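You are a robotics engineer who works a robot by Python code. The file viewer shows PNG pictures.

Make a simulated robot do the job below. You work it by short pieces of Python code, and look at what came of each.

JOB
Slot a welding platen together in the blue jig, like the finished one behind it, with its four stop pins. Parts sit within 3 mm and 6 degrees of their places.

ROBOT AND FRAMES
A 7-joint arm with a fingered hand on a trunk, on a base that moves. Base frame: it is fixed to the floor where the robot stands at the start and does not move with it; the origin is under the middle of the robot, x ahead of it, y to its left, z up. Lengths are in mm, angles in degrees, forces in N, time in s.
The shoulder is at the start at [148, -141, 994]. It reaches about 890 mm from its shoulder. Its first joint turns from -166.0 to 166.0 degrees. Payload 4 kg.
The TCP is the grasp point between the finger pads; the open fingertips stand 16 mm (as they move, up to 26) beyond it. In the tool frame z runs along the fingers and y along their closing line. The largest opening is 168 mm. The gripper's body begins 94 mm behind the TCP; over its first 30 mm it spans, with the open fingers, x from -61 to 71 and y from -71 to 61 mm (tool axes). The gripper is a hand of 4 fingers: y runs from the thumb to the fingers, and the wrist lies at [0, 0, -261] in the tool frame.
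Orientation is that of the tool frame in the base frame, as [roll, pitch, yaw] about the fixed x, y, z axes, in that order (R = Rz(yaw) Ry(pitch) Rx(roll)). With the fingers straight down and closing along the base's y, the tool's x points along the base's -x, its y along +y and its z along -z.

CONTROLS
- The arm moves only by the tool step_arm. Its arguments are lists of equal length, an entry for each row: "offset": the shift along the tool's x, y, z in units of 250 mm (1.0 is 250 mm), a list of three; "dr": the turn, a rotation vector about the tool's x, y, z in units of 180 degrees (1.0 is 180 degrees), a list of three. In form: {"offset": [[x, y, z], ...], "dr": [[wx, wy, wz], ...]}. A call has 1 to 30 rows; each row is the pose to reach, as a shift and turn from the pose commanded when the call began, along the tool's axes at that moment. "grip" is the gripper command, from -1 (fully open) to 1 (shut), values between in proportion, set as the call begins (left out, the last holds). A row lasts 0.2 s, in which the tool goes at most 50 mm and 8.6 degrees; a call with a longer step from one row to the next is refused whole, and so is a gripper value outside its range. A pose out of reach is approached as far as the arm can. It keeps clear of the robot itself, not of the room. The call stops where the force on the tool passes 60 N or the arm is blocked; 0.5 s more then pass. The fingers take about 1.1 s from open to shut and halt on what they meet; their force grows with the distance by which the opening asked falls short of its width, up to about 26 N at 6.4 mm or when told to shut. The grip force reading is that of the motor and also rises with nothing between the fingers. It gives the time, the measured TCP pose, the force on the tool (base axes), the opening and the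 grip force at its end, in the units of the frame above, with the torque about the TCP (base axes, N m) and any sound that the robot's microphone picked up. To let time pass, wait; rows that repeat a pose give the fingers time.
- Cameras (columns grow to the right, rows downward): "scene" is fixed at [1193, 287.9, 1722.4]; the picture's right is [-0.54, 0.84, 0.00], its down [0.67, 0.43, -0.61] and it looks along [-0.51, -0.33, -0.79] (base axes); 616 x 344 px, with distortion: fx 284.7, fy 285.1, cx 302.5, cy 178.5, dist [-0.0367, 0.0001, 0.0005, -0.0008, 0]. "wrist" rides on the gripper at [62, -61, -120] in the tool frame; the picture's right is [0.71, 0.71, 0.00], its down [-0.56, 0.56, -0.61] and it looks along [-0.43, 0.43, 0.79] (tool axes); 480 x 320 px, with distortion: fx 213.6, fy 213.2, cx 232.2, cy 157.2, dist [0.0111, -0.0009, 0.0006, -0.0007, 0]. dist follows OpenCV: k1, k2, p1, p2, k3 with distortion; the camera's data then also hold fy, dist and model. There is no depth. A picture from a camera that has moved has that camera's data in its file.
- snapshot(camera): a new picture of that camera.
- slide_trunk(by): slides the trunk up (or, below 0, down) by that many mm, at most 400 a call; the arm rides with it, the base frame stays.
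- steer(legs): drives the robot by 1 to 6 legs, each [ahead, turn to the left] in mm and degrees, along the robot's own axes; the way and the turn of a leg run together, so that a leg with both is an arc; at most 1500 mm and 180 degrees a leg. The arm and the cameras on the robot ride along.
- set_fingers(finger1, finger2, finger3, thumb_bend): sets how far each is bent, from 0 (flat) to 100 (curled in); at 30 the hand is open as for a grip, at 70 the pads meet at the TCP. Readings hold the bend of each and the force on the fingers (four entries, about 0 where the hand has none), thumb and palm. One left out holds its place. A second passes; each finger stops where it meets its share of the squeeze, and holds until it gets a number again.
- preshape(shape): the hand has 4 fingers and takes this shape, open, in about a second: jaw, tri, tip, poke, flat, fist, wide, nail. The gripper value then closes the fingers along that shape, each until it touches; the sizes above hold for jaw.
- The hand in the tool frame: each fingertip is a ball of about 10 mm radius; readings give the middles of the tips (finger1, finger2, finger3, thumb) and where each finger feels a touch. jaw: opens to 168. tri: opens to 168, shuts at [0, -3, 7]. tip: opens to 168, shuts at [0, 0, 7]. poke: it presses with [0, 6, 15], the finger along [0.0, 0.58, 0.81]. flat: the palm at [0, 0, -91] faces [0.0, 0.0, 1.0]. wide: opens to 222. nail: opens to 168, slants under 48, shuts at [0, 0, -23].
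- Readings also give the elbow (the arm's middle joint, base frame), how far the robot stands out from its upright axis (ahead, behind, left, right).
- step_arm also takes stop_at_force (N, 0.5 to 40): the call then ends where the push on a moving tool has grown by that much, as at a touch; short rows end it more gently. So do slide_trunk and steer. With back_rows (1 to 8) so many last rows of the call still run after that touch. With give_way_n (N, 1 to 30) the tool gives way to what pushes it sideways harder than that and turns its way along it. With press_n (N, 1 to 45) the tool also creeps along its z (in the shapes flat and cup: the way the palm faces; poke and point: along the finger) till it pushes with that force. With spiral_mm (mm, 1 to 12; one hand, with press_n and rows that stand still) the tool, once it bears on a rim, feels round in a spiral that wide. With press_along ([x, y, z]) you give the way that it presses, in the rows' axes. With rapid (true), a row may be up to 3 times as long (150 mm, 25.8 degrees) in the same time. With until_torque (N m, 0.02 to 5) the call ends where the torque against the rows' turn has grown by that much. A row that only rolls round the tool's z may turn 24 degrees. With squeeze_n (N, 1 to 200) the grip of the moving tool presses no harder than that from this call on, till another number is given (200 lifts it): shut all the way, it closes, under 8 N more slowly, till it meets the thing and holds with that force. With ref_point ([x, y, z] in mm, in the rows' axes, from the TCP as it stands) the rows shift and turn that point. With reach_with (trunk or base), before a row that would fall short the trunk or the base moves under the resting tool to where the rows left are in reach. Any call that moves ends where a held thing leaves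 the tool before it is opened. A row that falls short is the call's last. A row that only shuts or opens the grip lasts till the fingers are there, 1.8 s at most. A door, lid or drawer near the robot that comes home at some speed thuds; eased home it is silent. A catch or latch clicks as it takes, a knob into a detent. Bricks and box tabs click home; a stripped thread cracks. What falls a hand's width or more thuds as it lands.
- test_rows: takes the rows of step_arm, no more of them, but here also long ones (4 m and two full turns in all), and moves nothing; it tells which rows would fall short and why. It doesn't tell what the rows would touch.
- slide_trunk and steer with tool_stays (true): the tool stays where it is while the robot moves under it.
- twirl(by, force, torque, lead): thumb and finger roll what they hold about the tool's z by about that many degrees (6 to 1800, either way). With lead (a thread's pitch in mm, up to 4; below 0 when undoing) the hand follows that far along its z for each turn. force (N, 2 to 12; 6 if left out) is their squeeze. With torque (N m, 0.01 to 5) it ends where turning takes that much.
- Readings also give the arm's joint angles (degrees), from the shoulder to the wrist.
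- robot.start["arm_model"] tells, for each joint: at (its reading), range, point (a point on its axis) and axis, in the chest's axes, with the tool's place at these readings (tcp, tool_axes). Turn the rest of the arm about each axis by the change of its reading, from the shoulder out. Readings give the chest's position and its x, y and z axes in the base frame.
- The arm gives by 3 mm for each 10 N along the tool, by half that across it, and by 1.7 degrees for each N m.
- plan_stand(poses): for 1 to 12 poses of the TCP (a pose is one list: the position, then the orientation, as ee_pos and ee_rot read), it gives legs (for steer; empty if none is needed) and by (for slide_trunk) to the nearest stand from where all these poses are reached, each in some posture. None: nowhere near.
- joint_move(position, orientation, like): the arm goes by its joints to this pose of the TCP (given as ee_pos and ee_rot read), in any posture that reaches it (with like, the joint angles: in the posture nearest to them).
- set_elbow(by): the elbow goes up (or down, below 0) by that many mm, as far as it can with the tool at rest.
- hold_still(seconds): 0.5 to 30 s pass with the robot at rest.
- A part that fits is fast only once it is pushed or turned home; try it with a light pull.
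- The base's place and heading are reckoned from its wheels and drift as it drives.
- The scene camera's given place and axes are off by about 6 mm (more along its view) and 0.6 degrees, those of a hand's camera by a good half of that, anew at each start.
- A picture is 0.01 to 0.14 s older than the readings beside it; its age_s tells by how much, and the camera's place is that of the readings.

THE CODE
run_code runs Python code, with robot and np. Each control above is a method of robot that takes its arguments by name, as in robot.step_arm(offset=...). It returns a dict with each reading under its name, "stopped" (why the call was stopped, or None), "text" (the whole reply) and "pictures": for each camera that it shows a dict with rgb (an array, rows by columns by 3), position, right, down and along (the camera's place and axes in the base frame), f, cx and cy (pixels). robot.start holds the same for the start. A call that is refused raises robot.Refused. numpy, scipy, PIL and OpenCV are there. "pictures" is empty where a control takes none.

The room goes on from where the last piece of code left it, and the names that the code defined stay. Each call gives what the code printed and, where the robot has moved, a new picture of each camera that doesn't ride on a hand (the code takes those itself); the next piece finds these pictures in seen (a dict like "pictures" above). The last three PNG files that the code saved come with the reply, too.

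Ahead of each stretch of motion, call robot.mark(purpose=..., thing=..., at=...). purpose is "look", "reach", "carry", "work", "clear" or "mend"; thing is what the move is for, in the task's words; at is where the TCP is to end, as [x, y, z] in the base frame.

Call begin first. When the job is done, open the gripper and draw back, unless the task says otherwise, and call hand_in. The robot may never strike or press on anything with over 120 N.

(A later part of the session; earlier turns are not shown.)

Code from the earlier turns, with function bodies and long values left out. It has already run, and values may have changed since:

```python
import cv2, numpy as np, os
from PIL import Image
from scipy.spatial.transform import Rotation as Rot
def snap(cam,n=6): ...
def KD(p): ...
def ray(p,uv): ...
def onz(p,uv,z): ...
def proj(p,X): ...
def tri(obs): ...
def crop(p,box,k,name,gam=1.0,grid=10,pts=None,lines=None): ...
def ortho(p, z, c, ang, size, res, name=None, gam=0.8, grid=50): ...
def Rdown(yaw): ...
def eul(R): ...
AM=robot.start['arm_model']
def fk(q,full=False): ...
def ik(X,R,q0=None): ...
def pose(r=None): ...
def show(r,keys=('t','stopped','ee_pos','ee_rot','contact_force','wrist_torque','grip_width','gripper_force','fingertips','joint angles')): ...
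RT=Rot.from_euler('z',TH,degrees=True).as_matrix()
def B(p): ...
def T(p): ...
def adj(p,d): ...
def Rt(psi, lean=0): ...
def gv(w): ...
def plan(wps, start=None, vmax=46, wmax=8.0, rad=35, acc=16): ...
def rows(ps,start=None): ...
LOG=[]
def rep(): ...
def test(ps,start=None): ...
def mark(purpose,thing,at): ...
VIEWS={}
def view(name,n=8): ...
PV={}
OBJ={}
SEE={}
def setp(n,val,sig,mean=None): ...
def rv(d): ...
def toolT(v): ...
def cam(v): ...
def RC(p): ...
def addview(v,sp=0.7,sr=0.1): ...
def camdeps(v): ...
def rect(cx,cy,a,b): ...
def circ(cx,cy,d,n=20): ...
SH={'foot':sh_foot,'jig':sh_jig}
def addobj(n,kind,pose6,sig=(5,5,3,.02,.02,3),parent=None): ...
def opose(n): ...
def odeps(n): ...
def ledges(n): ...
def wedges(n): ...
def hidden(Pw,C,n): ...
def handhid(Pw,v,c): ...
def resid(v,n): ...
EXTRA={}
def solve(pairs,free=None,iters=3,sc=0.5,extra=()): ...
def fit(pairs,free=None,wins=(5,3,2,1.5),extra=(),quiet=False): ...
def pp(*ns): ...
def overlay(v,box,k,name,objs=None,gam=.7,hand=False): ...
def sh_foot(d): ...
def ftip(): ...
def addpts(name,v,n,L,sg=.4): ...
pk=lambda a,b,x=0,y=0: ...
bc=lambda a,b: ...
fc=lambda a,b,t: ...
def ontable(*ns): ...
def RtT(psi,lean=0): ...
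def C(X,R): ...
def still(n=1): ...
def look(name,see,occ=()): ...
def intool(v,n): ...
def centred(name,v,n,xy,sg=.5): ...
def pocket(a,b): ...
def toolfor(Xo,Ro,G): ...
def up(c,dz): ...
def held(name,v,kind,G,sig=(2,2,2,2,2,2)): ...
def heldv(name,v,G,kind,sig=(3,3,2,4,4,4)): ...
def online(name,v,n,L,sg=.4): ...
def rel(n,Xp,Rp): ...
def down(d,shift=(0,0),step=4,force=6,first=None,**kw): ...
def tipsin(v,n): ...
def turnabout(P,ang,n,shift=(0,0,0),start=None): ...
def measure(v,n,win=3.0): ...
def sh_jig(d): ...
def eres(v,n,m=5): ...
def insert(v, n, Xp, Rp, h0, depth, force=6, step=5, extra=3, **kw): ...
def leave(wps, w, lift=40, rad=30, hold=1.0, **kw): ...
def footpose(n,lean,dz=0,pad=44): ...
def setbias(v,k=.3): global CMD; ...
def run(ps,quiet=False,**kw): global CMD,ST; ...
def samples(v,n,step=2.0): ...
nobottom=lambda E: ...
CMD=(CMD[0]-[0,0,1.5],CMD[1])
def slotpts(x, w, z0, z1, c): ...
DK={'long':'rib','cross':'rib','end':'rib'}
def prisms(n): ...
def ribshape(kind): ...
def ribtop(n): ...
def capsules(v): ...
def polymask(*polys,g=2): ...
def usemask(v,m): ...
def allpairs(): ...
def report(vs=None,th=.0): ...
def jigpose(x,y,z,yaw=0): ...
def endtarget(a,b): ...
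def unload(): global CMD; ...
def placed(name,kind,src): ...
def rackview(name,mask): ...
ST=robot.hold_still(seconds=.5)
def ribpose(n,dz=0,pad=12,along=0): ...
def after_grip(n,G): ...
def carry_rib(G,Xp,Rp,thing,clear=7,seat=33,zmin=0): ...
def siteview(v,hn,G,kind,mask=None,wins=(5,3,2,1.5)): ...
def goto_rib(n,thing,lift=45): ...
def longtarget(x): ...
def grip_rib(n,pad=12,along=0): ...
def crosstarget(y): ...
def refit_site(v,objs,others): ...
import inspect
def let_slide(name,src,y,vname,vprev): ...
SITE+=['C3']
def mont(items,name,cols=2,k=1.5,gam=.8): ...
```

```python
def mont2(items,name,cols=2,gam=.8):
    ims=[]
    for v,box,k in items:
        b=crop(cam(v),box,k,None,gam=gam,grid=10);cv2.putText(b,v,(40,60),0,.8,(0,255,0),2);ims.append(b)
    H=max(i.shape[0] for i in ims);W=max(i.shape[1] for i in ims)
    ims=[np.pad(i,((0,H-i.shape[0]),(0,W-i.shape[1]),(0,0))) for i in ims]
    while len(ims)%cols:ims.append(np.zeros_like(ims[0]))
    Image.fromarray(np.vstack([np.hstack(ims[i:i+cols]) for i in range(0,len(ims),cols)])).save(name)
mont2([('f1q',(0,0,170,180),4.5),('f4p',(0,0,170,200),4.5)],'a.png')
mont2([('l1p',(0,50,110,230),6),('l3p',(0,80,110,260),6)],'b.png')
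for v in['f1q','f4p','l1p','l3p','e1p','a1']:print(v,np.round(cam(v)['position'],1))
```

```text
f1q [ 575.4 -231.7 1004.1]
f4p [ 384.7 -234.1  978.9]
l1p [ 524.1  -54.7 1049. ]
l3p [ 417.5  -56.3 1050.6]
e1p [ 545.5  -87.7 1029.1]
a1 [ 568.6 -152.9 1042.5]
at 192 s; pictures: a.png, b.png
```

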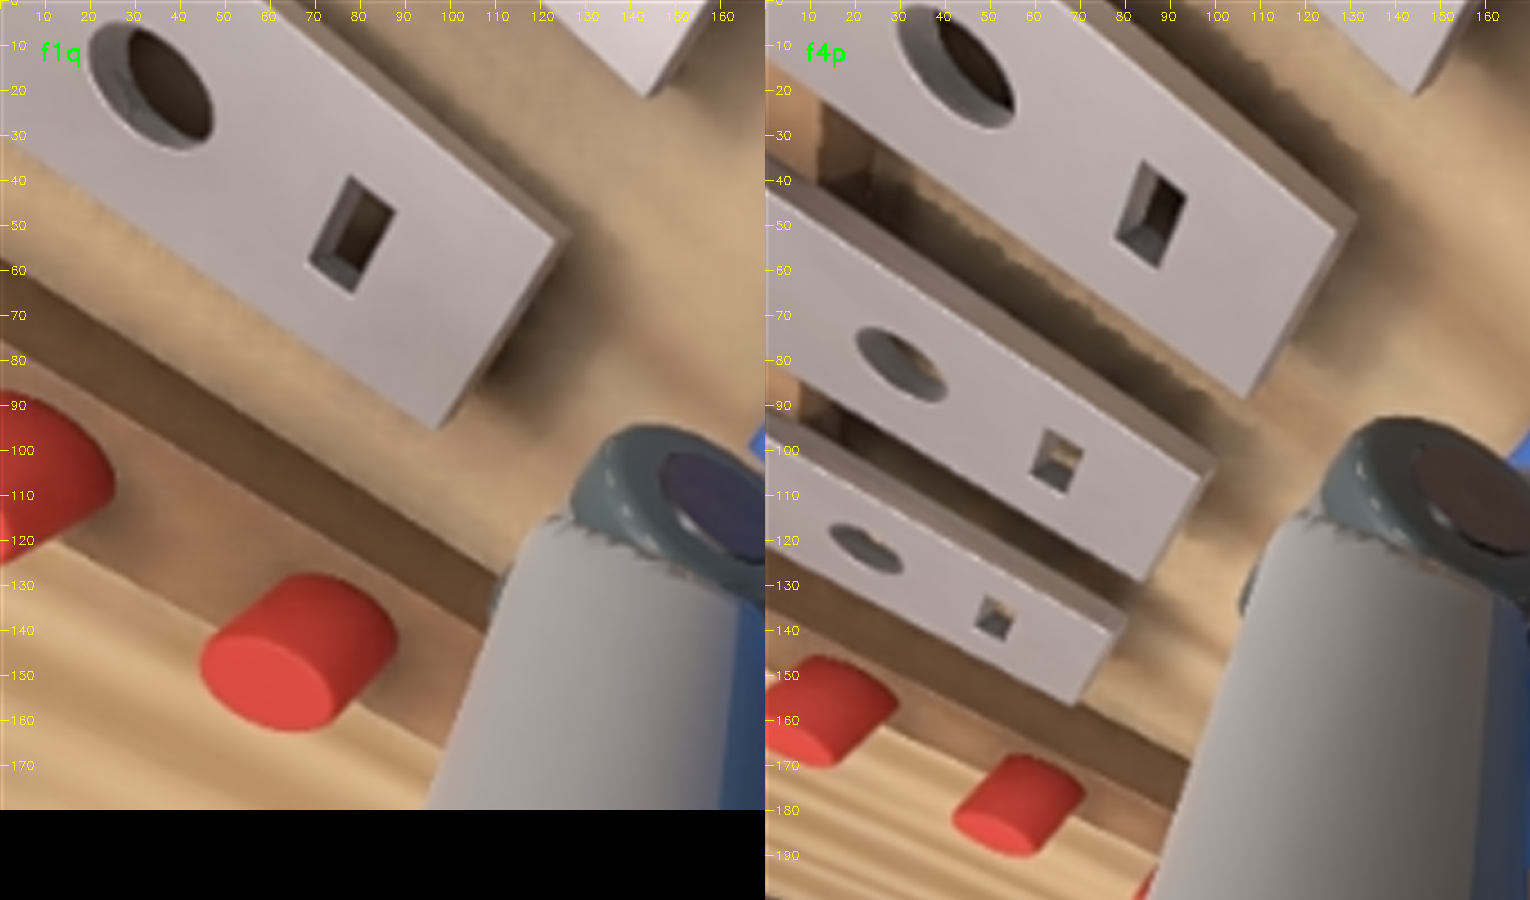

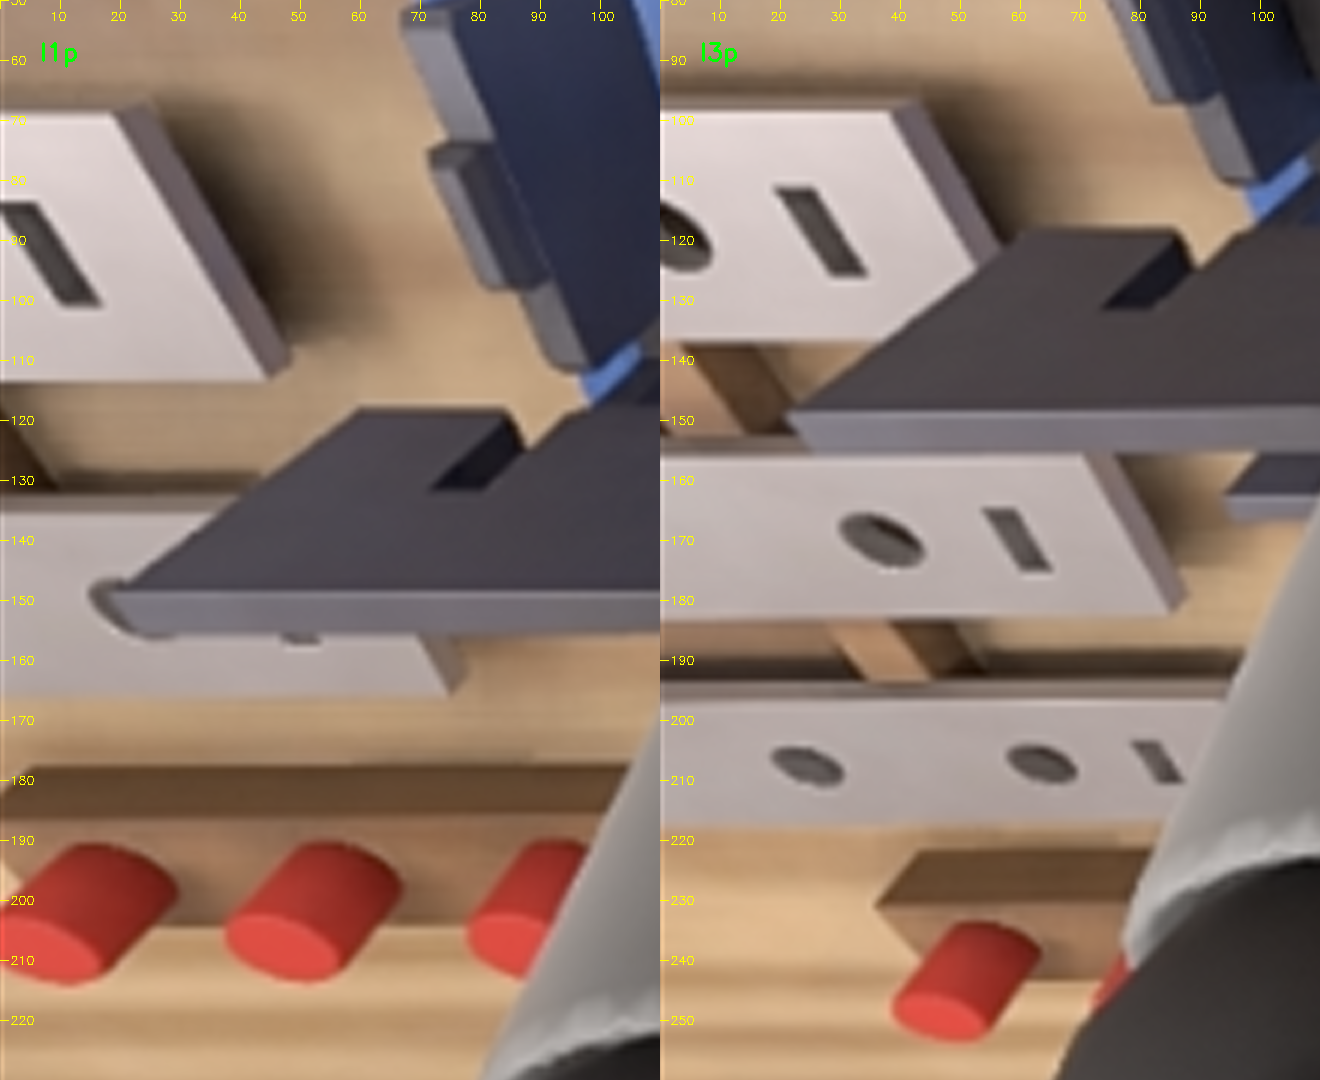

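```python
def t3(*o):
    X,e=tri([(cam(v),uv) for v,uv in o]);print(np.round(X,1),[a.tolist() for a in e]);return X
# far slat: far corner near jig, near corner
t3(('f1q',(97,95.5)),('f4p',(68.5,157)),('l1p',(75,165.5)))
t3(('f1q',(123.3,53.5)),('f4p',(77.5,141.5)))
t3(('f1q',(127,52)),('f4p',(80.5,138.5)))
t3(('f1q',(78.3,52)),('f4p',(51,137.3)),('l3p',(83,207)))
t3(('f1q',(33.5,19.3)),('f4p',(22.5,121.8)),('l3p',(63.7,207.3)))
# 3rd slat
t3(('f1q',(143.5,21.5)),('f4p',(83.5,129.5)),('l1p',(44.5,113.3)),('l3p',(84.7,182.5)))
t3(('f4p',(96.5,106.2)),('l1p',(18.7,68.7)))
t3(('f4p',(100.5,102.5)),('l1p',(24.5,67)))
# 2nd slat
t3(('f4p',(127,51.5)),('l3p',(38,98.5)))
t3(('f4p',(131.5,48)),('l3p',(43,96.7)))
# pins tops
t3(('f1q',(59.3,152)),('a1',(163.5,176)))
t3(('f4p',(51.3,185)),('l1p',(47,207.8)))
for uv in [(208.2,109.9),(212.7,116.3),(217.5,123.1),(222.5,130.2)]:print(np.round(onz(cam('s0'),[uv],850),1))
for uv in [(247,75.8),(253.3,72.8),(280.5,100.5),(273.5,103.8),(207,89.5),(214.3,86.5),(238.7,117.5),(231,121.2)]:print(np.round(onz(cam('s0'),[uv],828),1))
```

```text
[ 707.6 -263.5  825.4] [[0.3, 0.2], [-0.1, -0.1], [-0.1, 0.0]]
[ 660.7 -263.5  825.5] [[0.4, 0.3], [-0.3, -0.1]]
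[ 660.1 -263.1  820.4] [[0.1, 0.1], [-0.1, -0.0]]
[ 683.7 -288.6  825.4] [[-0.3, -0.4], [-0.1, 0.2], [0.2, -0.1]]
[ 684.3 -318.6  825.2] [[-0.4, -0.6], [-0.3, 0.2], [0.4, -0.1]]
[ 631.3 -264.   825.6] [[-0.2, -0.4], [-0.1, -0.0], [-0.6, -0.2], [0.7, 0.1]]
[ 584.1 -264.   824.8] [[0.2, -0.0], [-0.2, 0.1]]
[ 584.4 -263.8  817.9] [[0.3, -0.1], [-0.3, 0.2]]
[ 507.1 -264.1  824.9] [[0.2, -0.1], [-0.1, 0.2]]
[ 507.7 -264.2  817.4] [[-0.1, 0.0], [0.0, -0.0]]
[ 917.6 -263.2  707.4] [[19.2, 0.9], [-11.6, 4.6]]
[ 718.3 -261.9  874.7] [[-11.4, 5.9], [9.0, -8.9]]
[[ 769.5 -367.4  850. ]]
[[ 769.6 -313.   850. ]]
[[ 769.6 -257.7  850. ]]
[[ 769.7 -202.5  850. ]]
[[ 478.1 -543.9  828. ]]
[[ 436.2 -550.   828. ]]
[[ 435.5 -261.2  828. ]]
[[ 477.5 -258.4  828. ]]
[[ 706.6 -551.3  828. ]]
[[ 664.8 -553.9  828. ]]
[[ 665.  -262.9  828. ]]
[[ 706.3 -259.8  828. ]]
at 192 s; pictures: none, as the robot has not moved
```

```python
def sh_slat(d):
    L,W,t,sp,sl,sw,h1,h2,hd=d
    return [([rect(0,0,W,L)]+[rect(0,s*sp,sl,sw) for s in(-1,1)]+[circ(0,y,hd) for y in(-h2,-h1,h1,h2)],(0,1,2),-t,0)]
SH['slat']=sh_slat;setp('d_slat',[290,47,7.5,120,19,7,30,90,17],(2,2,2,1,2,1,1,1,2))
def sh_pin(d):
    return [([circ(0,0,d[0])],(0,1,2),0,d[1])]
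SH['pin']=sh_pin;setp('d_pin',[27,24],(3,4))
def sh_box(d): return [([rect(0,0,d[0],d[1])],(0,1,2),-d[2],0)]
SH['holder']=sh_box;setp('d_holder',[36,230,20],(4,8,3))
SL=['S1','S2','S3','S4'];PN=['P1','P2','P3','P4']
for n,u in zip(SL,(453.7,530.7,607.5,684.1)):addobj(n,'slat',[u,-408.7,825.3,0,0,0],(3,3,2,.1,.1,1))
addobj('holder','holder',[770,-285,824,0,0,0],(5,5,3,.02,.02,1))
for n,v in zip(PN,(-202.5,-257.7,-313,-367.4)):addobj(n,'pin',[770,v,824,0,0,0],(4,4,3,.02,.02,.01))
def ovm(items,name,objs,cols=2,gam=.8):
    ims=[]
    for v,box,k in items:
        overlay(v,box,k,'t.png',objs=objs,gam=gam);b=np.array(Image.open('t.png'));cv2.putText(b,v,(40,60),0,.8,(0,255,0),2);ims.append(b)
    import os;os.remove('t.png')
    H=max(i.shape[0] for i in ims);W=max(i.shape[1] for i in ims)
    ims=[np.pad(i,((0,H-i.shape[0]),(0,W-i.shape[1]),(0,0))) for i in ims]
    while len(ims)%cols:ims.append(np.zeros_like(ims[0]))
    Image.fromarray(np.vstack([np.hstack(ims[i:i+cols]) for i in range(0,len(ims),cols)])).save(name)
NEW=SL+PN+['holder']
VV=['f1p','f1q','a1','f4p','f4s','e1p','e1s','l1p','l1s','l2p','l3p','l3s','c1p','c1s','c2p','s0']
for v in VV:
    print(v,SEE[v],VIEWS[v].get('occ'),'mask' in VIEWS[v])
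    VIEWS[v]['occ']=list(VIEWS[v].get('occ') or [])+NEW
ovm([('f1q',(0,0,170,200),4.5),('f4p',(0,0,170,200),4.5)],'a.png',NEW)
ovm([('l1p',(0,50,110,230),6),('e1p',(370,80,480,260),6)],'b.png',NEW)
```

```text
f1p [] ['F1h'] False
f1q ['jig', 'F1h'] [] False
a1 ['jig', 'A1'] [] False
f4p ['jig', 'F4p', 'A1', 'A3'] [] False
f4s ['jig', 'F4s'] [] False
e1p ['jig', 'E1p', 'A1', 'A2', 'A3', 'A4'] [] True
e1s ['jig', 'E1s', 'A1', 'A2', 'A3', 'A4'] [] True
l1p ['jig', 'L1p', 'A1', 'A2', 'A3', 'A4', 'E1', 'E2'] [] True
l1s ['jig', 'L1s', 'A1', 'A2', 'A3', 'A4', 'E1', 'E2'] [] True
l2p ['jig', 'L2p', 'A1', 'A2', 'A3', 'A4', 'E1', 'E2', 'L1'] [] True
l3p ['jig', 'L3p', 'A1', 'A2', 'A3', 'A4', 'E1', 'E2', 'L1', 'L2'] [] True
l3s ['jig', 'L3s', 'A1', 'A2', 'A3', 'A4', 'E1', 'E2', 'L1', 'L2'] [] True
c1p ['jig', 'C1p', 'A1', 'A2', 'A3', 'A4', 'E1', 'E2', 'L1', 'L2', 'L3'] [] True
c1s ['jig', 'C1s', 'A1', 'A2', 'A3', 'A4', 'E1', 'E2', 'L1', 'L2', 'L3'] [] True
c2p ['jig', 'C2p', 'A1', 'A2', 'A3', 'A4', 'E1', 'E2', 'L1', 'L2', 'L3', 'C1'] [] True
s0 ['jig', 'F1', 'F2', 'F3', 'F4'] ['R6', 'R1', 'R4', 'R3', 'R2', 'comb', 'R5', 'R8', 'R7'] False
at 192 s; pictures: a.png, b.png
```

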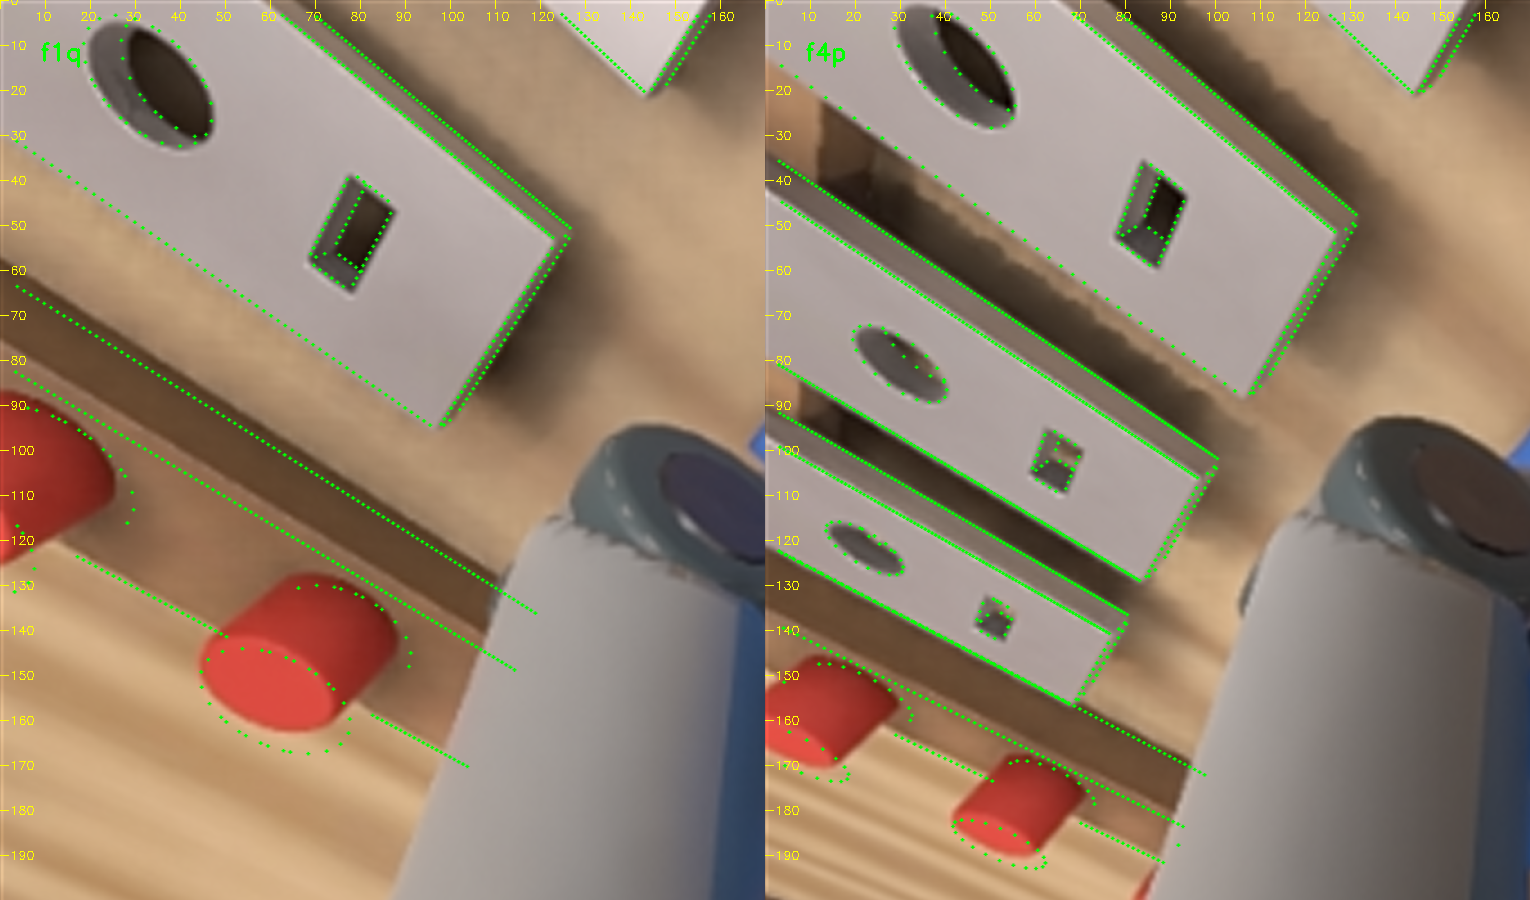

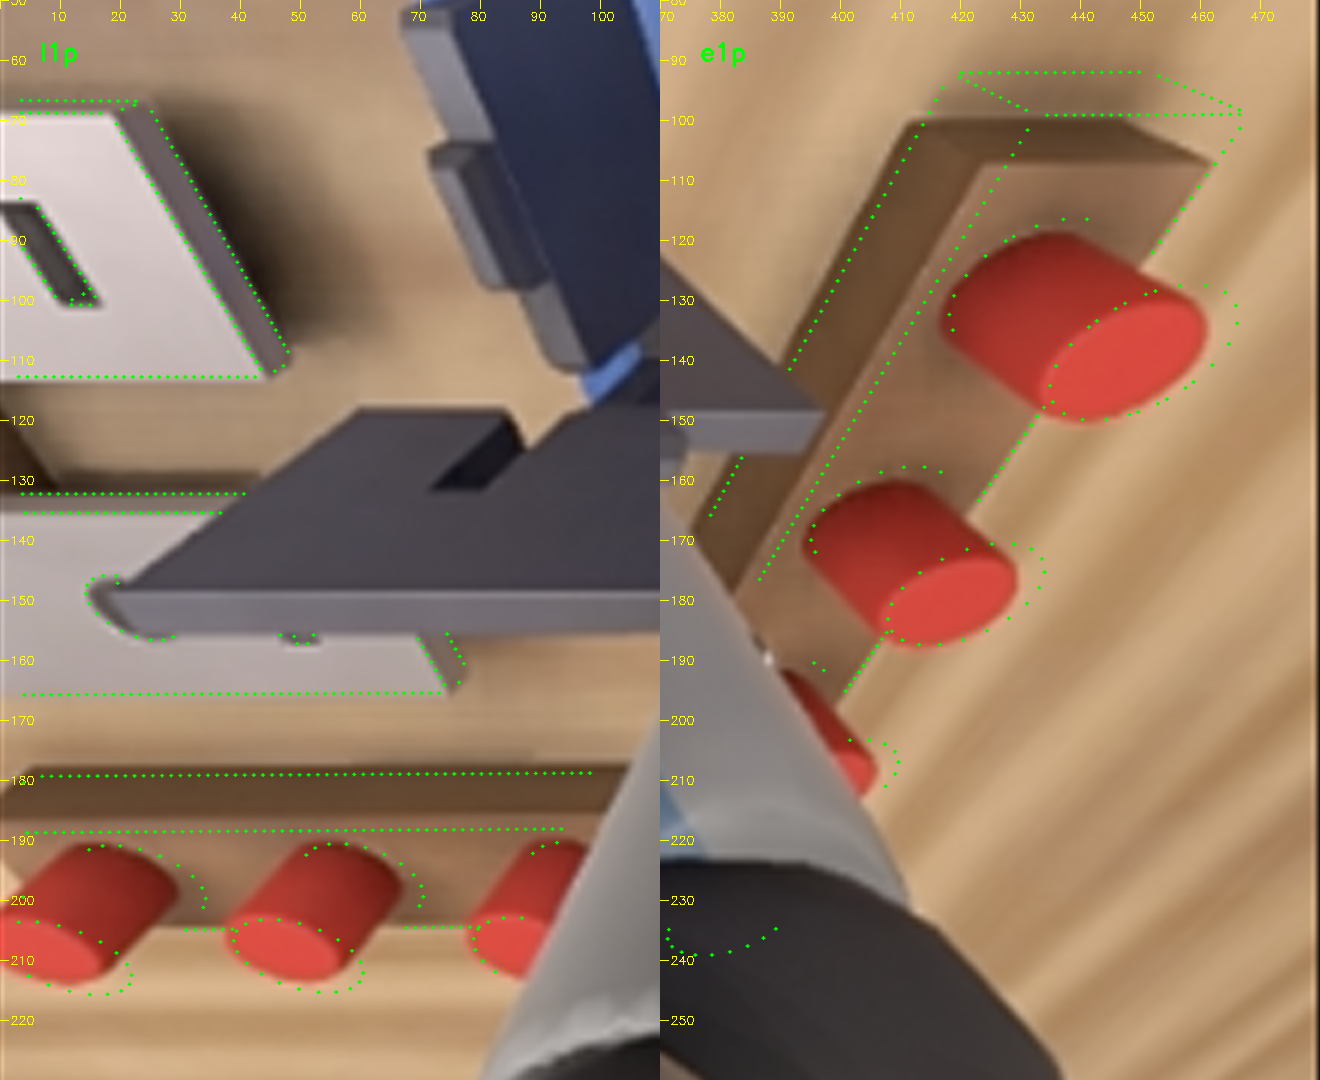

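```python
setp('d_holder',[40,222,18],(4,8,3));setp('o_holder',[769,-288,822,0,0,0],(5,5,3,.02,.02,1))
setp('d_pin',[26,24],(3,4))
for n,v in zip(PN,(-205,-260,-315,-370)):setp('o_'+n,[769,v,823,0,0,0],(4,4,3,.02,.02,.01))
VV=['f1q','a1','f4p','f4s','e1p','e1s','l1p','l1s','l2p','l3p','l3s','c1p','c1s','c2p','s0']
prs=[(v,n) for v in VV for n in NEW]
fit(prs,free=['o_'+n for n in NEW]+['d_slat','d_pin','d_holder'],wins=(4,3,2,1.5,1.5),quiet=True)
pp(*['o_'+n for n in NEW],'d_slat','d_pin','d_holder')
ovm([('f1q',(0,0,170,200),4.5),('f4p',(0,0,170,200),4.5)],'a.png',NEW)
ovm([('c1p',(170,170,330,280),6),('s0',(190,65,290,150),8)],'b.png',NEW)
```

```text
o_S1 [453.89, -409.25, 824.92, -0.01, -0.01, -0.07] +- [0.36, 0.19, 0.26, 0.09, 0.1, 0.15]
o_S2 [531.18, -409.16, 825.13, 0.06, -0.05, 0.11] +- [0.06, 0.19, 0.1, 0.05, 0.08, 0.04]
o_S3 [607.99, -409.26, 825.02, 0.05, -0.14, 0.06] +- [0.13, 0.18, 0.12, 0.06, 0.08, 0.06]
o_S4 [684.47, -409.03, 825.05, 0.14, -0.1, -0.04] +- [0.14, 0.18, 0.12, 0.06, 0.08, 0.07]
o_P1 [768.65, -204.73, 823.34, 0.0, 0.0, -0.0] +- [0.22, 0.15, 0.2, 0.02, 0.02, 0.01]
o_P2 [768.69, -260.8, 822.97, 0.0, 0.0, -0.0] +- [0.15, 0.09, 0.12, 0.02, 0.02, 0.01]
o_P3 [767.89, -316.49, 823.42, 0.0, -0.0, 0.0] +- [0.16, 0.13, 0.11, 0.02, 0.02, 0.01]
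o_P4 [768.64, -373.04, 822.87, 0.0, -0.0, -0.0] +- [0.25, 0.27, 0.21, 0.02, 0.02, 0.01]
o_holder [768.97, -289.09, 822.81, 0.01, -0.0, -0.13] +- [0.16, 0.15, 0.12, 0.02, 0.02, 0.04]
d_slat [290.37, 47.88, 7.51, 120.45, 18.75, 7.56, 29.94, 90.5, 16.1] +- [0.38, 0.06, 0.04, 0.18, 0.11, 0.06, 0.16, 0.17, 0.05]
d_pin [24.84, 23.95] +- [0.06, 0.06]
d_holder [40.09, 219.61, 19.34] +- [0.11, 0.22, 0.09]
at 192 s; pictures: a.png, b.png
```

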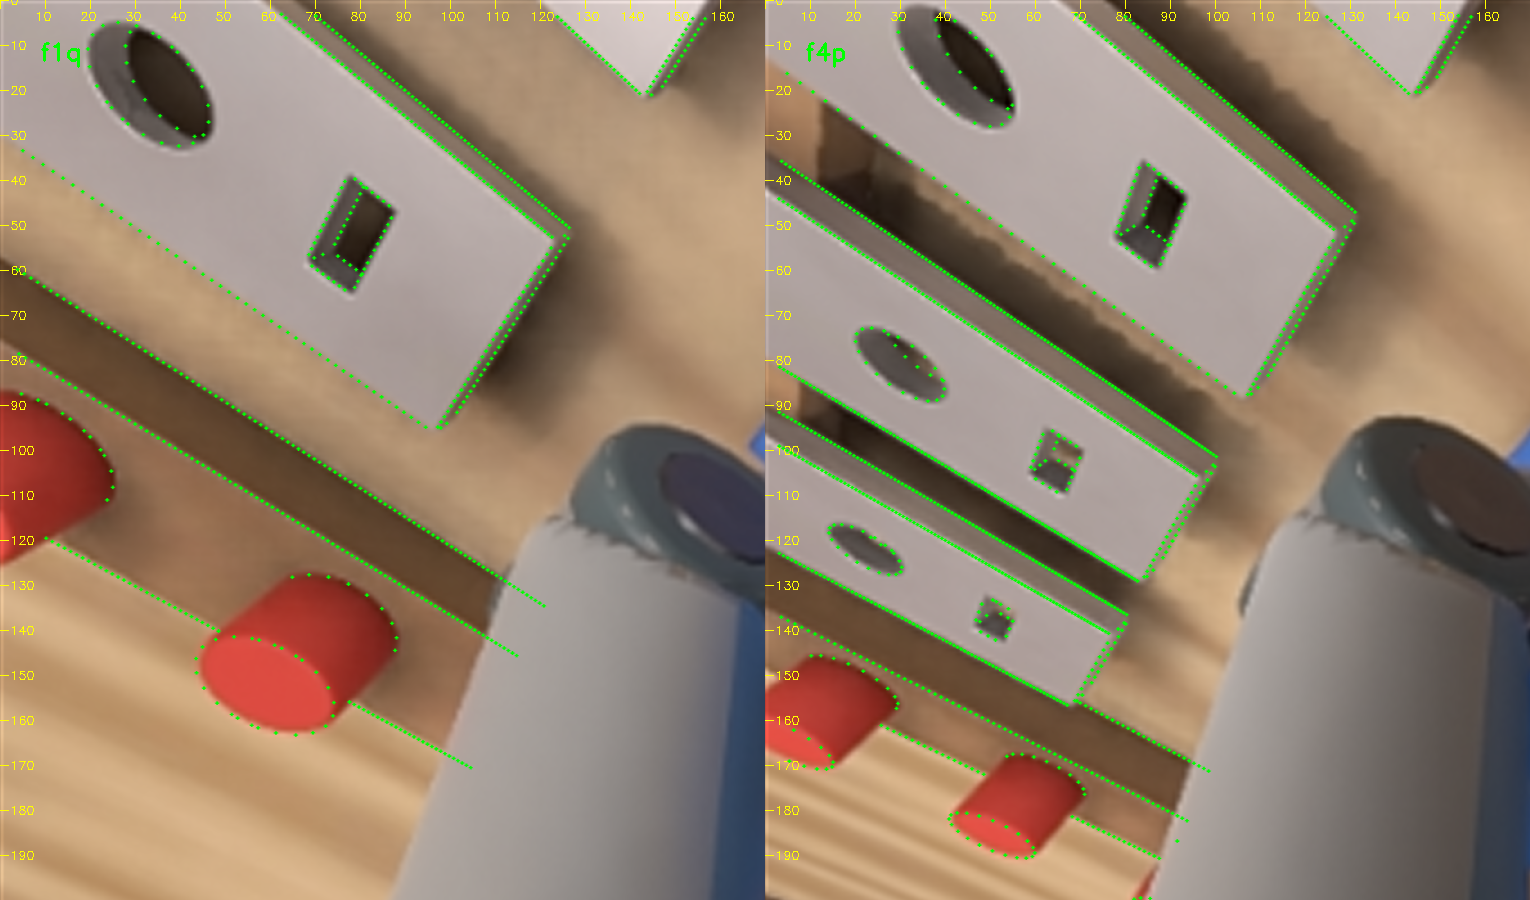

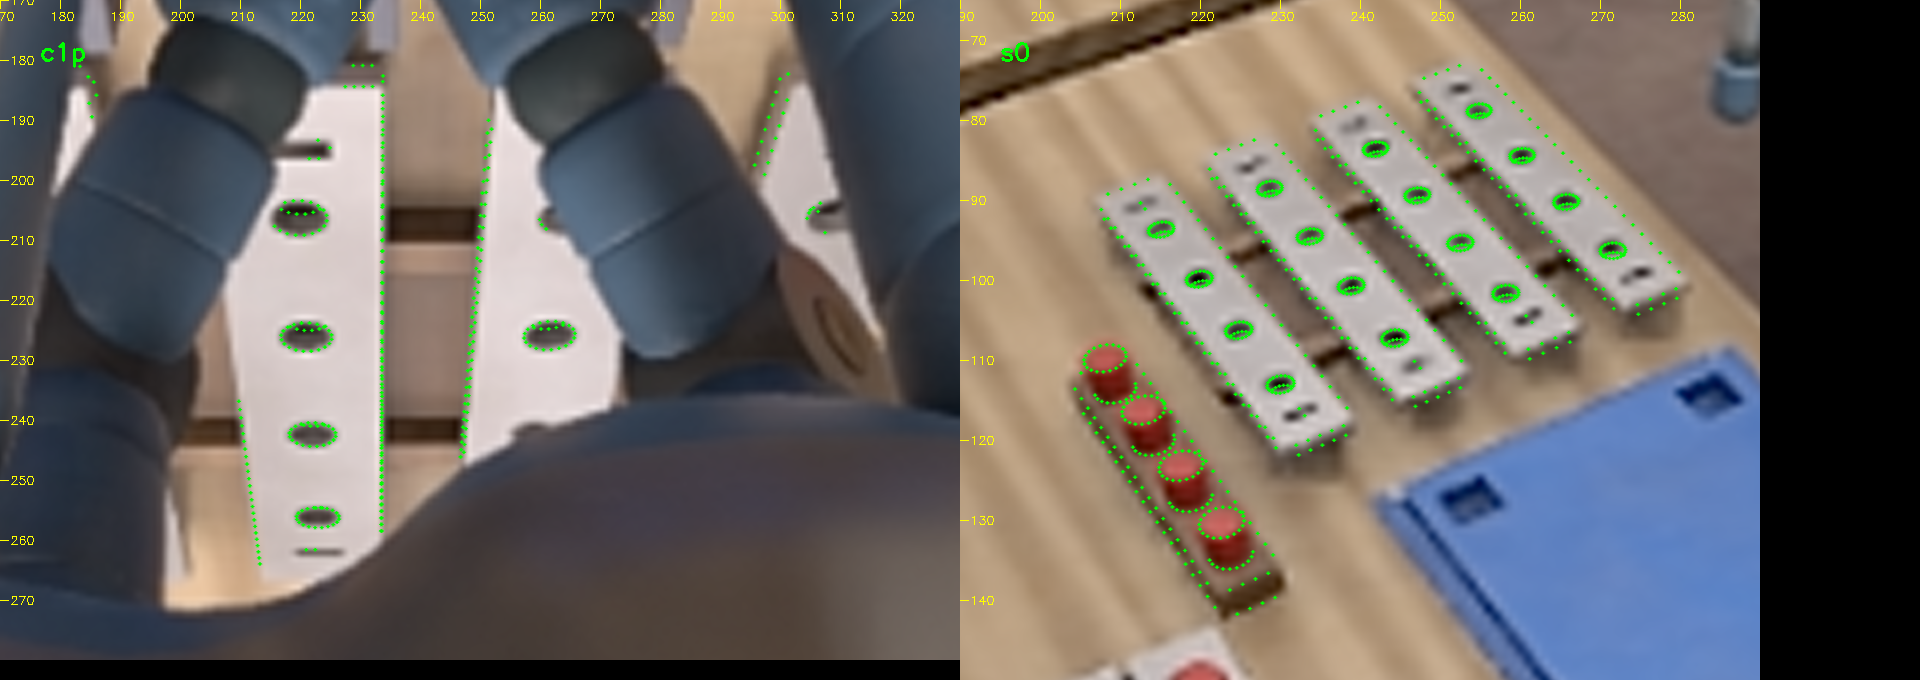

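```python
k=[k for k in LOG[-1] if 'stands' in k][0]
A=np.array([l[k] for l in LOG if k in l]);print(A.min(0),A.max(0),robot.start[k])
for i in range(7):print(i,AM['at'][i],AM['range'][i],np.round(AM['point'][i],1),np.round(AM['axis'][i],3))
print(AM['tcp'])
def baseP(X,R):return list(map(float,B(X)))+list(map(float,Rot.from_matrix(RT@R).as_euler('xyz',degrees=True)))
Rq=RtT(-45)
poses=[baseP([u,-409,832],Rq) for u in(454,684)]+[baseP([768,v,845],Rq) for v in(-205,-373)]+[baseP([u,v,z],Rq) for u,v,z in[(473,-49,897),(635,-49,897),(473,41,910),(635,41,910),(473,-139,910),(635,-139,950),(768,-373,950)]]
print(robot.plan_stand(poses=poses)['text'])
p=snap('scene',8);crop(p,(280,0,616,344),4,'a.png',gam=.6,grid=20);
```

```text
[343. 255. 267. 267.] [960. 255. 331. 595.] [466.0, 255.0, 267.0, 350.0]
0 58.03 [-164.0, 164.0] [  60.     0.  -159.7] [ 0.  0. -1.]
1 -31.97 [-135.0, 135.0] [ 147.9 -140.8  -79.7] [ 0.  0. -1.]
2 -18.25 [-84.0, 118.0] [ 1.479e+02 -1.408e+02  1.000e-01] [0.439 0.898 0.   ]
3 106.46 [2.0, 147.0] [ 104.8 -119.7  260.4] [0.439 0.898 0.   ]
4 -0.39 [-84.0, 84.0] [ 293.7 -212.1  302.9] [ 0.028 -0.014 -1.   ]
5 91.79 [-115.0, 115.0] [ 361.2 -244.5  305.3] [ 0.433  0.901 -0.   ]
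6 -115.67 [-172.0, 172.0] [ 361.2 -244.5  235.3] [ 0. -0. -1.]
[361.2, -244.6, 44.5]
legs: [[0.0, -80.5], [456.2, 0.0], [0.0, 80.5]]
by: 0.0
at 192 s; pictures: scene, a.png
```

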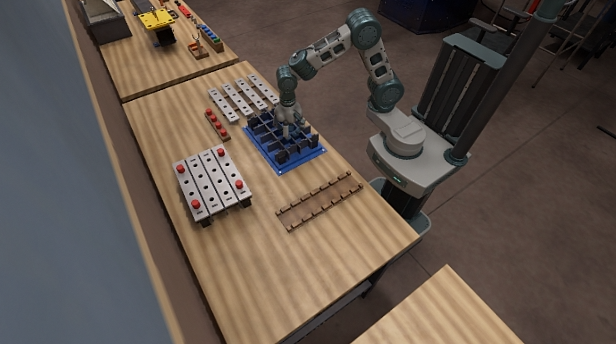

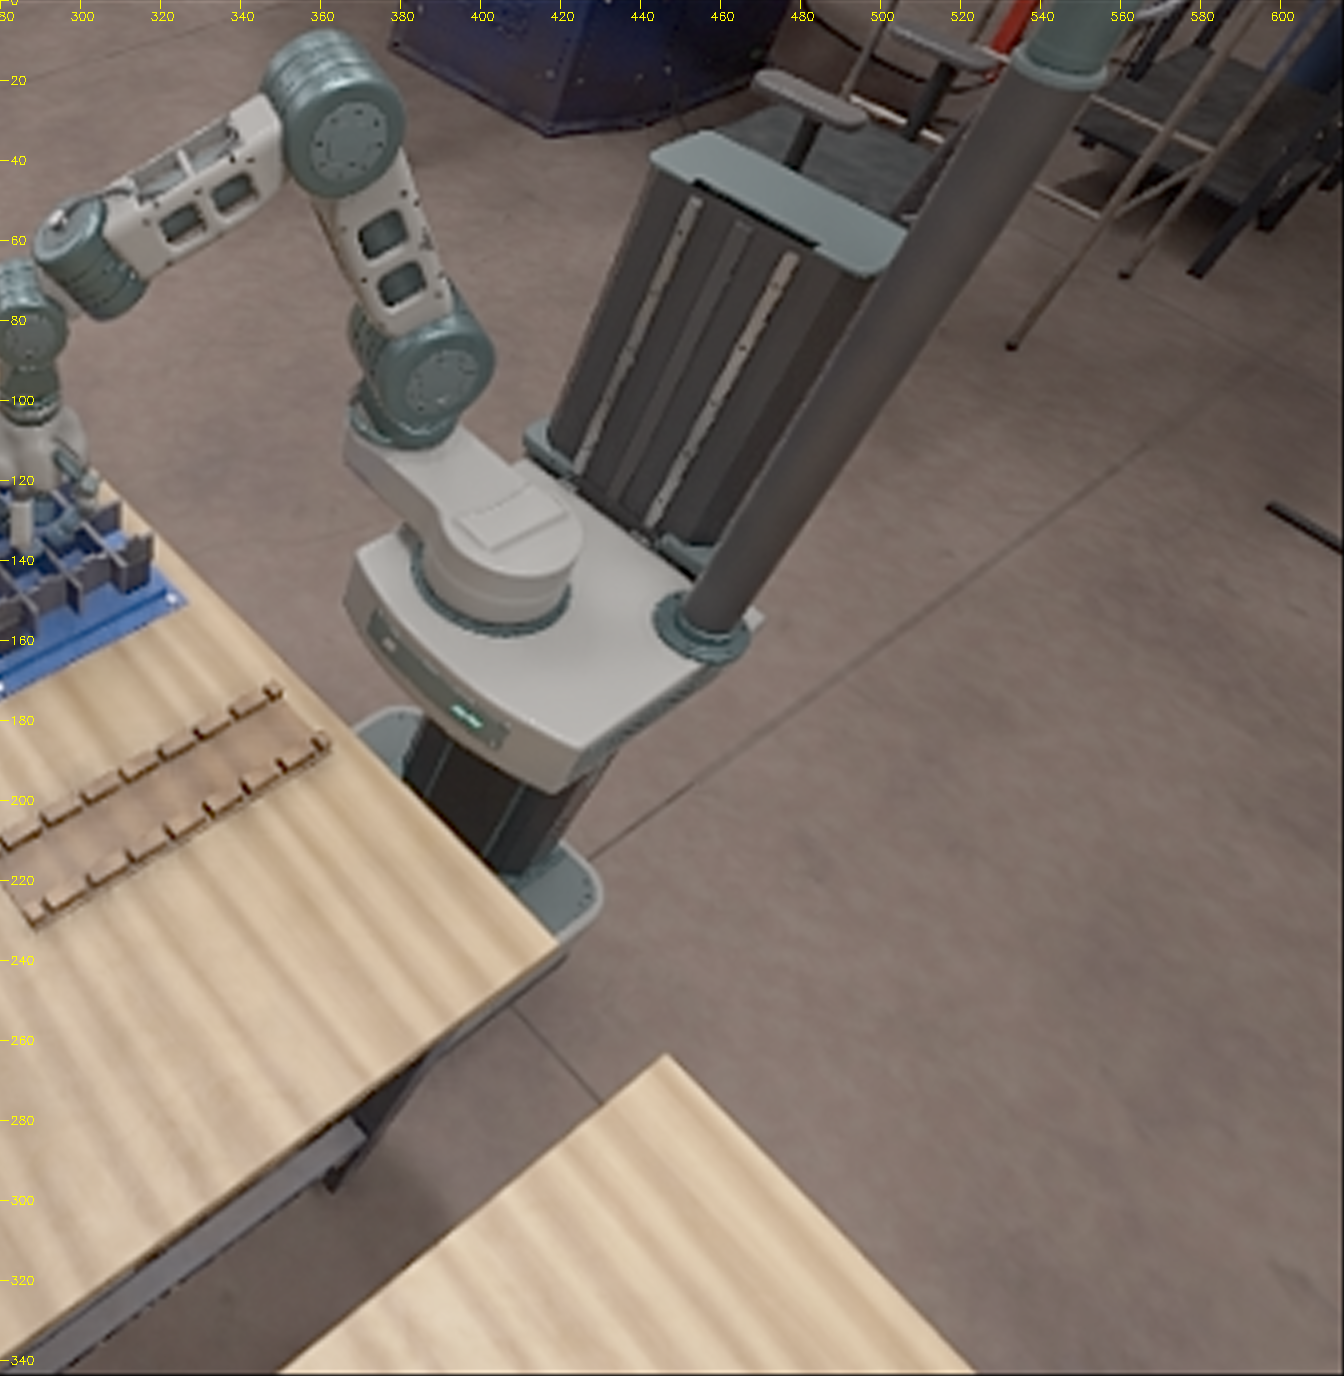

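```python
c=cam('s0')
for nm,uv,z in[('cabinet corner',(418,33),0),('cabinet l',(378,11),0),('chair',(490,55),0),('ladder',(533,87),0),('bar',(597,127),0),('table3 corner',(446.5,263),804),('table1 R front',(246,60),804),('table2 front',(241,55),804),('tray',(222,44),830),('tray2',(200,22),830),('caddy',(200,55),830)]:print(nm,np.round(onz(c,[uv],z)[0]))
# rails
for v,uv in[('c1p',(242,210.3)),('c1p',(242,215.5)),('c1p',(242,204.5)),('c1p',(242,239.5)),('c1p',(242,244)),('c1p',(242,247))]:
    print(uv,[np.round(onz(cam(v),[uv],z)[0][:2],1).tolist() for z in(807,817,821)])
mont2([('l3p',(0,125,80,205),9),('f4p',(0,0,80,110),7),('c1s',(200,190,290,280),8),('a1',(0,0,90,100),8)],'a.png')
crop(p,(60,0,330,150),5,'b.png',gam=.7,grid=20);
```

```text
cabinet corner [-2210. -1395.    -0.]
cabinet l [-2212. -2129.     0.]
chair [-2551.  -585.     0.]
ladder [-2397.    38.     0.]
bar [-2350.   716.     0.]
table3 corner [395. 752. 804.]
table1 R front [ 396. -727.  804.]
table2 front [ 396. -793.  804.]
tray [ 453. -931.  830.]
tray2 [  457. -1291.   830.]
caddy [ 614. -888.  830.]
(242, 210.3) [[571.0, -355.2], [570.2, -341.5], [569.9, -336.1]]
(242, 215.5) [[571.5, -371.7], [570.6, -357.4], [570.3, -351.7]]
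(242, 204.5) [[570.5, -337.7], [569.7, -324.7], [569.4, -319.6]]
(242, 239.5) [[574.0, -460.7], [573.1, -442.7], [572.7, -435.6]]
(242, 244) [[574.6, -480.1], [573.6, -461.4], [573.3, -453.9]]
(242, 247) [[575.0, -493.6], [574.0, -474.4], [573.6, -466.7]]
at 192 s; pictures: a.png, b.png
```

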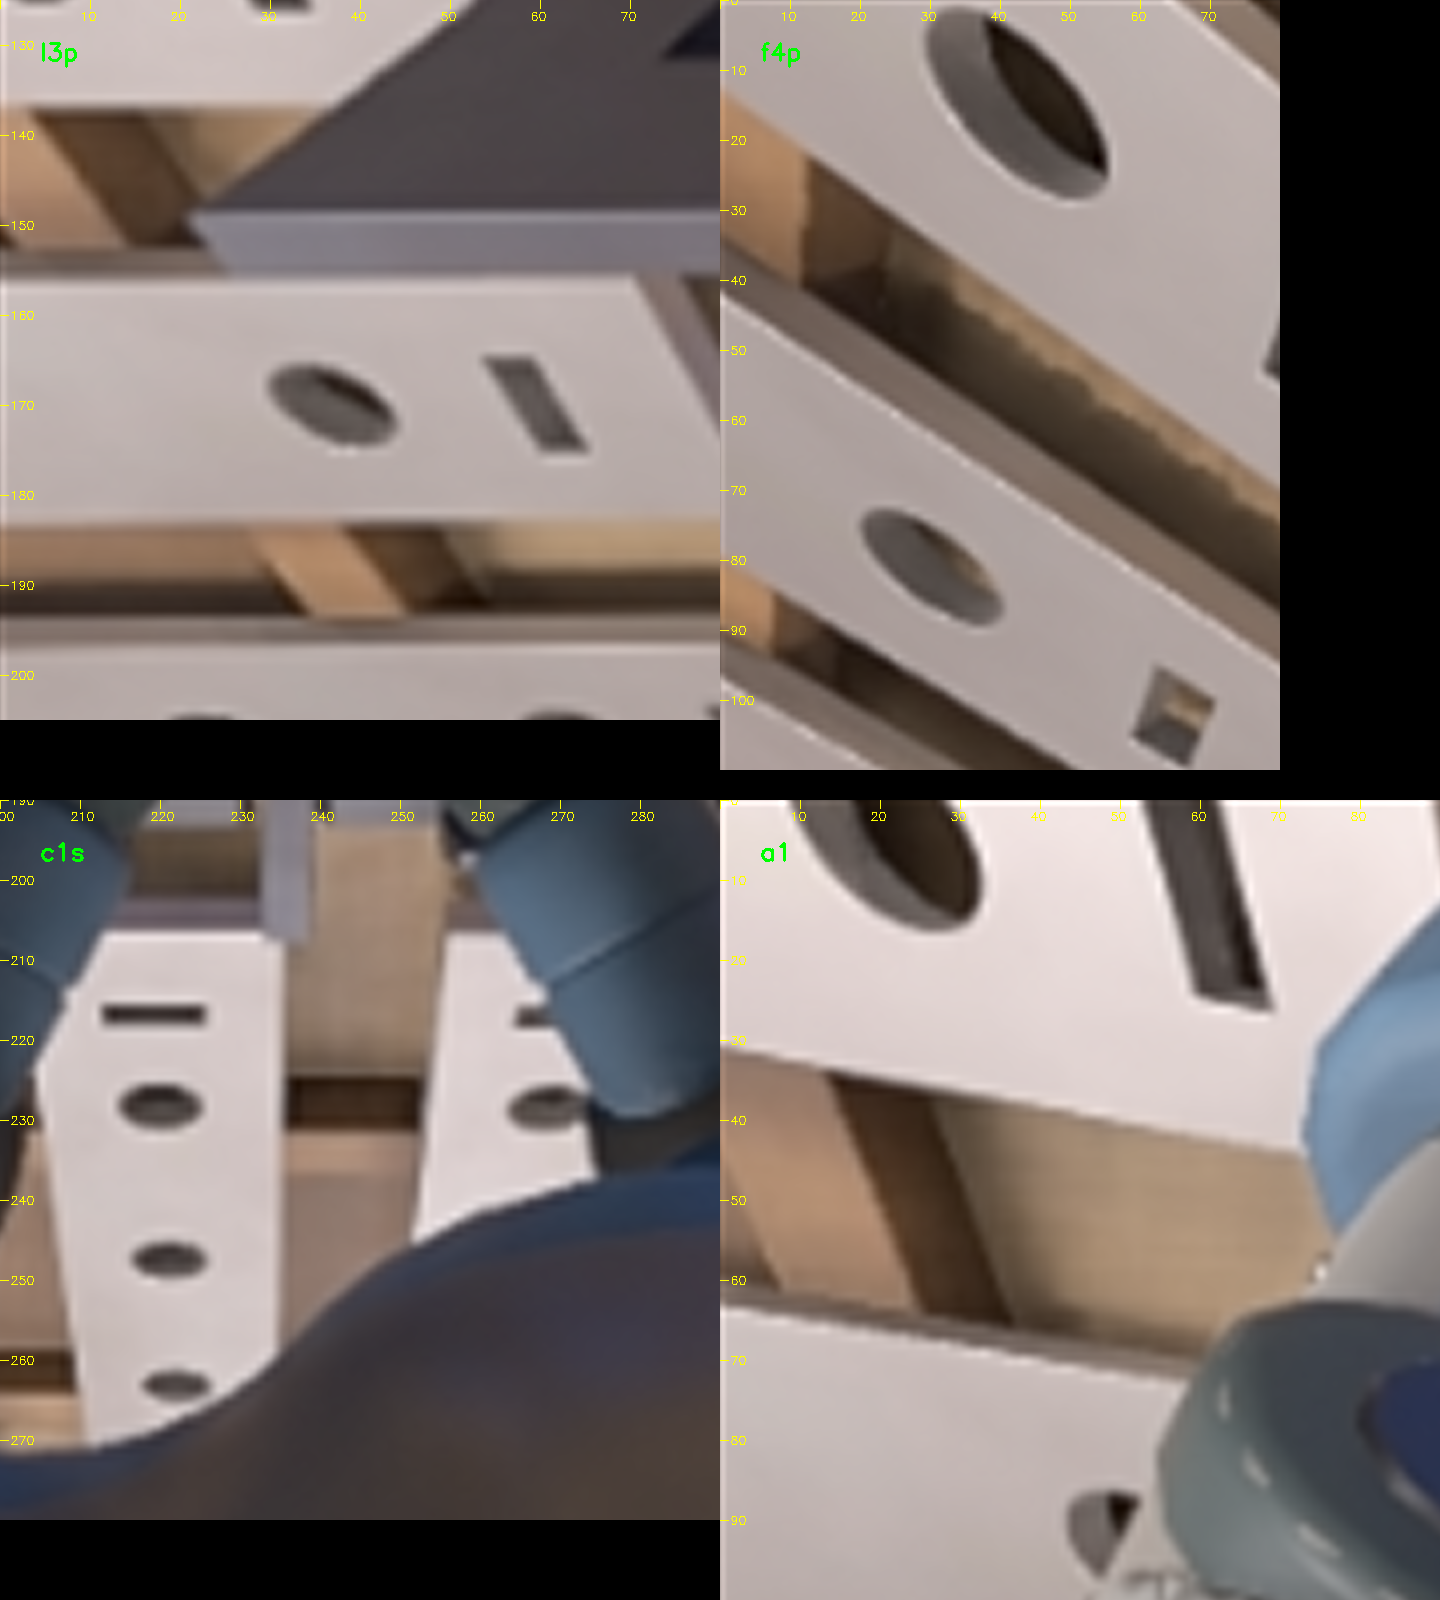

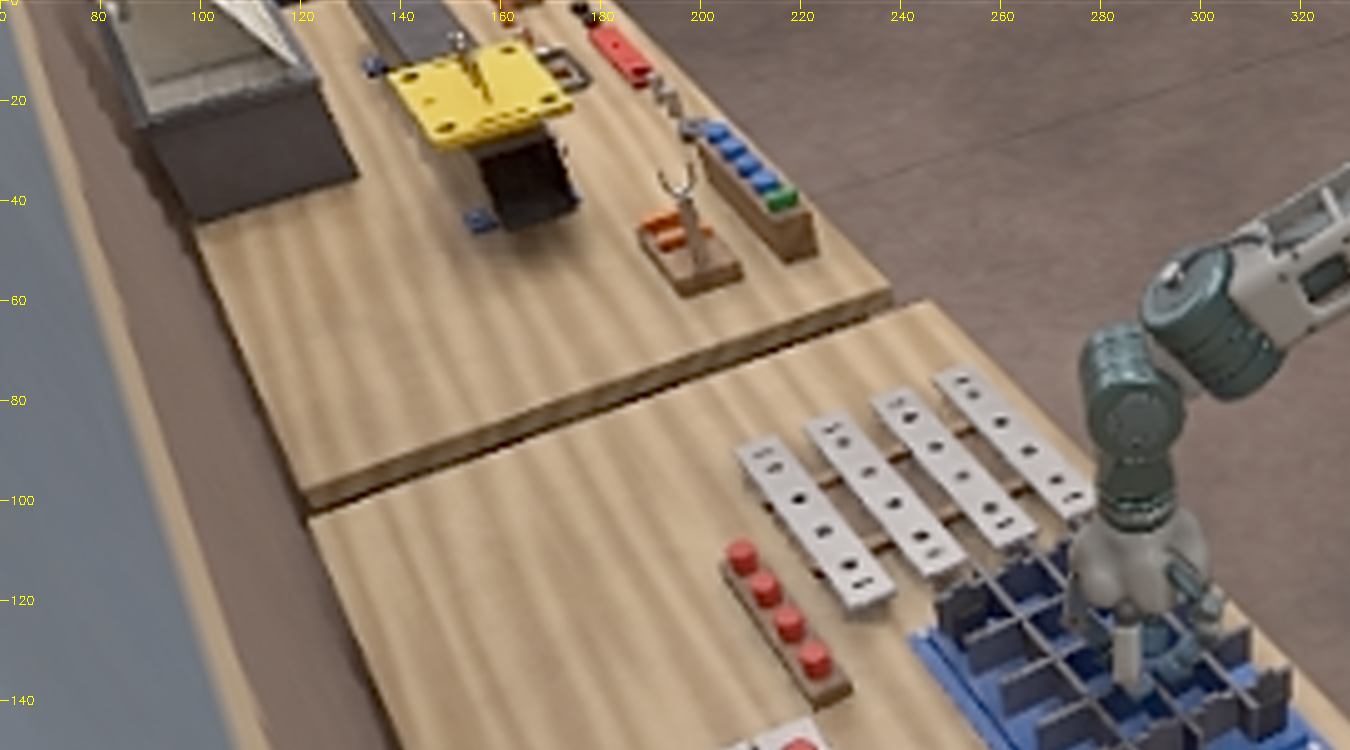

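```python
setbias('c3r')
tgt=C([165+480,333-240,985],RtT(-45))
ps=leave([tgt],89,lift=60,rad=30)
t=robot.test_rows(**rows(ps))['text'];print(t);assert t.startswith('every')
mark('clear','cross rib',up(CMD,30)[0]);run(ps[:1],grip=gv(30),quiet=True)
mark('reach','slat',B([684,-409,832]));run(ps[1:],grip=gv(89))
CMDrel=(CMD[0]-pose()[0],CMD[1]);hd0=ST['robot x, y, heading']
ST=robot.steer(legs=[[-174,-90.5],[518,0],[149,90]]);LOG.append({k:v for k,v in ST.items() if k!='pictures'})
CMD=pose();rep();h=ST['robot x, y, heading'];print(h,T([h[0],h[1],0]),h[2]+23.6)
```

```text
cmd drift [ 0.08 -0.98 -1.52] [ 0.02 -0.12 -0.05]
every row is in reach
fingertips at the last pose, as now bent (base frame): [[622.0, -153.0, 979.0], [648.0, -164.0, 979.0], [637.0, -191.0, 979.0], [610.0, -179.0, 979.0]]
t 196.1 stop: None | TCP [646.   94.7 984.8] cmd [645.  93. 985.] dR [-0.27 -0.09  0.06] F [ 0.4  0.3 -0.6] M [-0.01 -0.    0.  ] w 89.3 gf 0.2 ff [0.0, 0.0, 0.0, 0.0, 0.0, 0.0] q [81.0, -70.0, 19.0, 91.0, 1.0, 70.0, -56.0]
   ["joints allow a turn about the tool's z of: [230.0, -110.0]"]
t 206.7 stop: None | TCP [ 689.1 -356.3  984.7] cmd [ 689.1 -356.3  984.7] dR [0. 0. 0.] F [-0.4  0.1 -0.1] M [ 0.02 -0.01  0.01] w 89.3 gf 0.0 ff [0.1, 0.1, 0.0, 0.0, 0.1, 0.0] q [81.0, -70.0, 19.0, 90.0, 0.0, 71.0, -56.0]
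[112.5, -222.7, -18.3] [ 192.24853663 -159.03471371    0.        ] 5.300000000000001
at 207 s; pictures: scene
```

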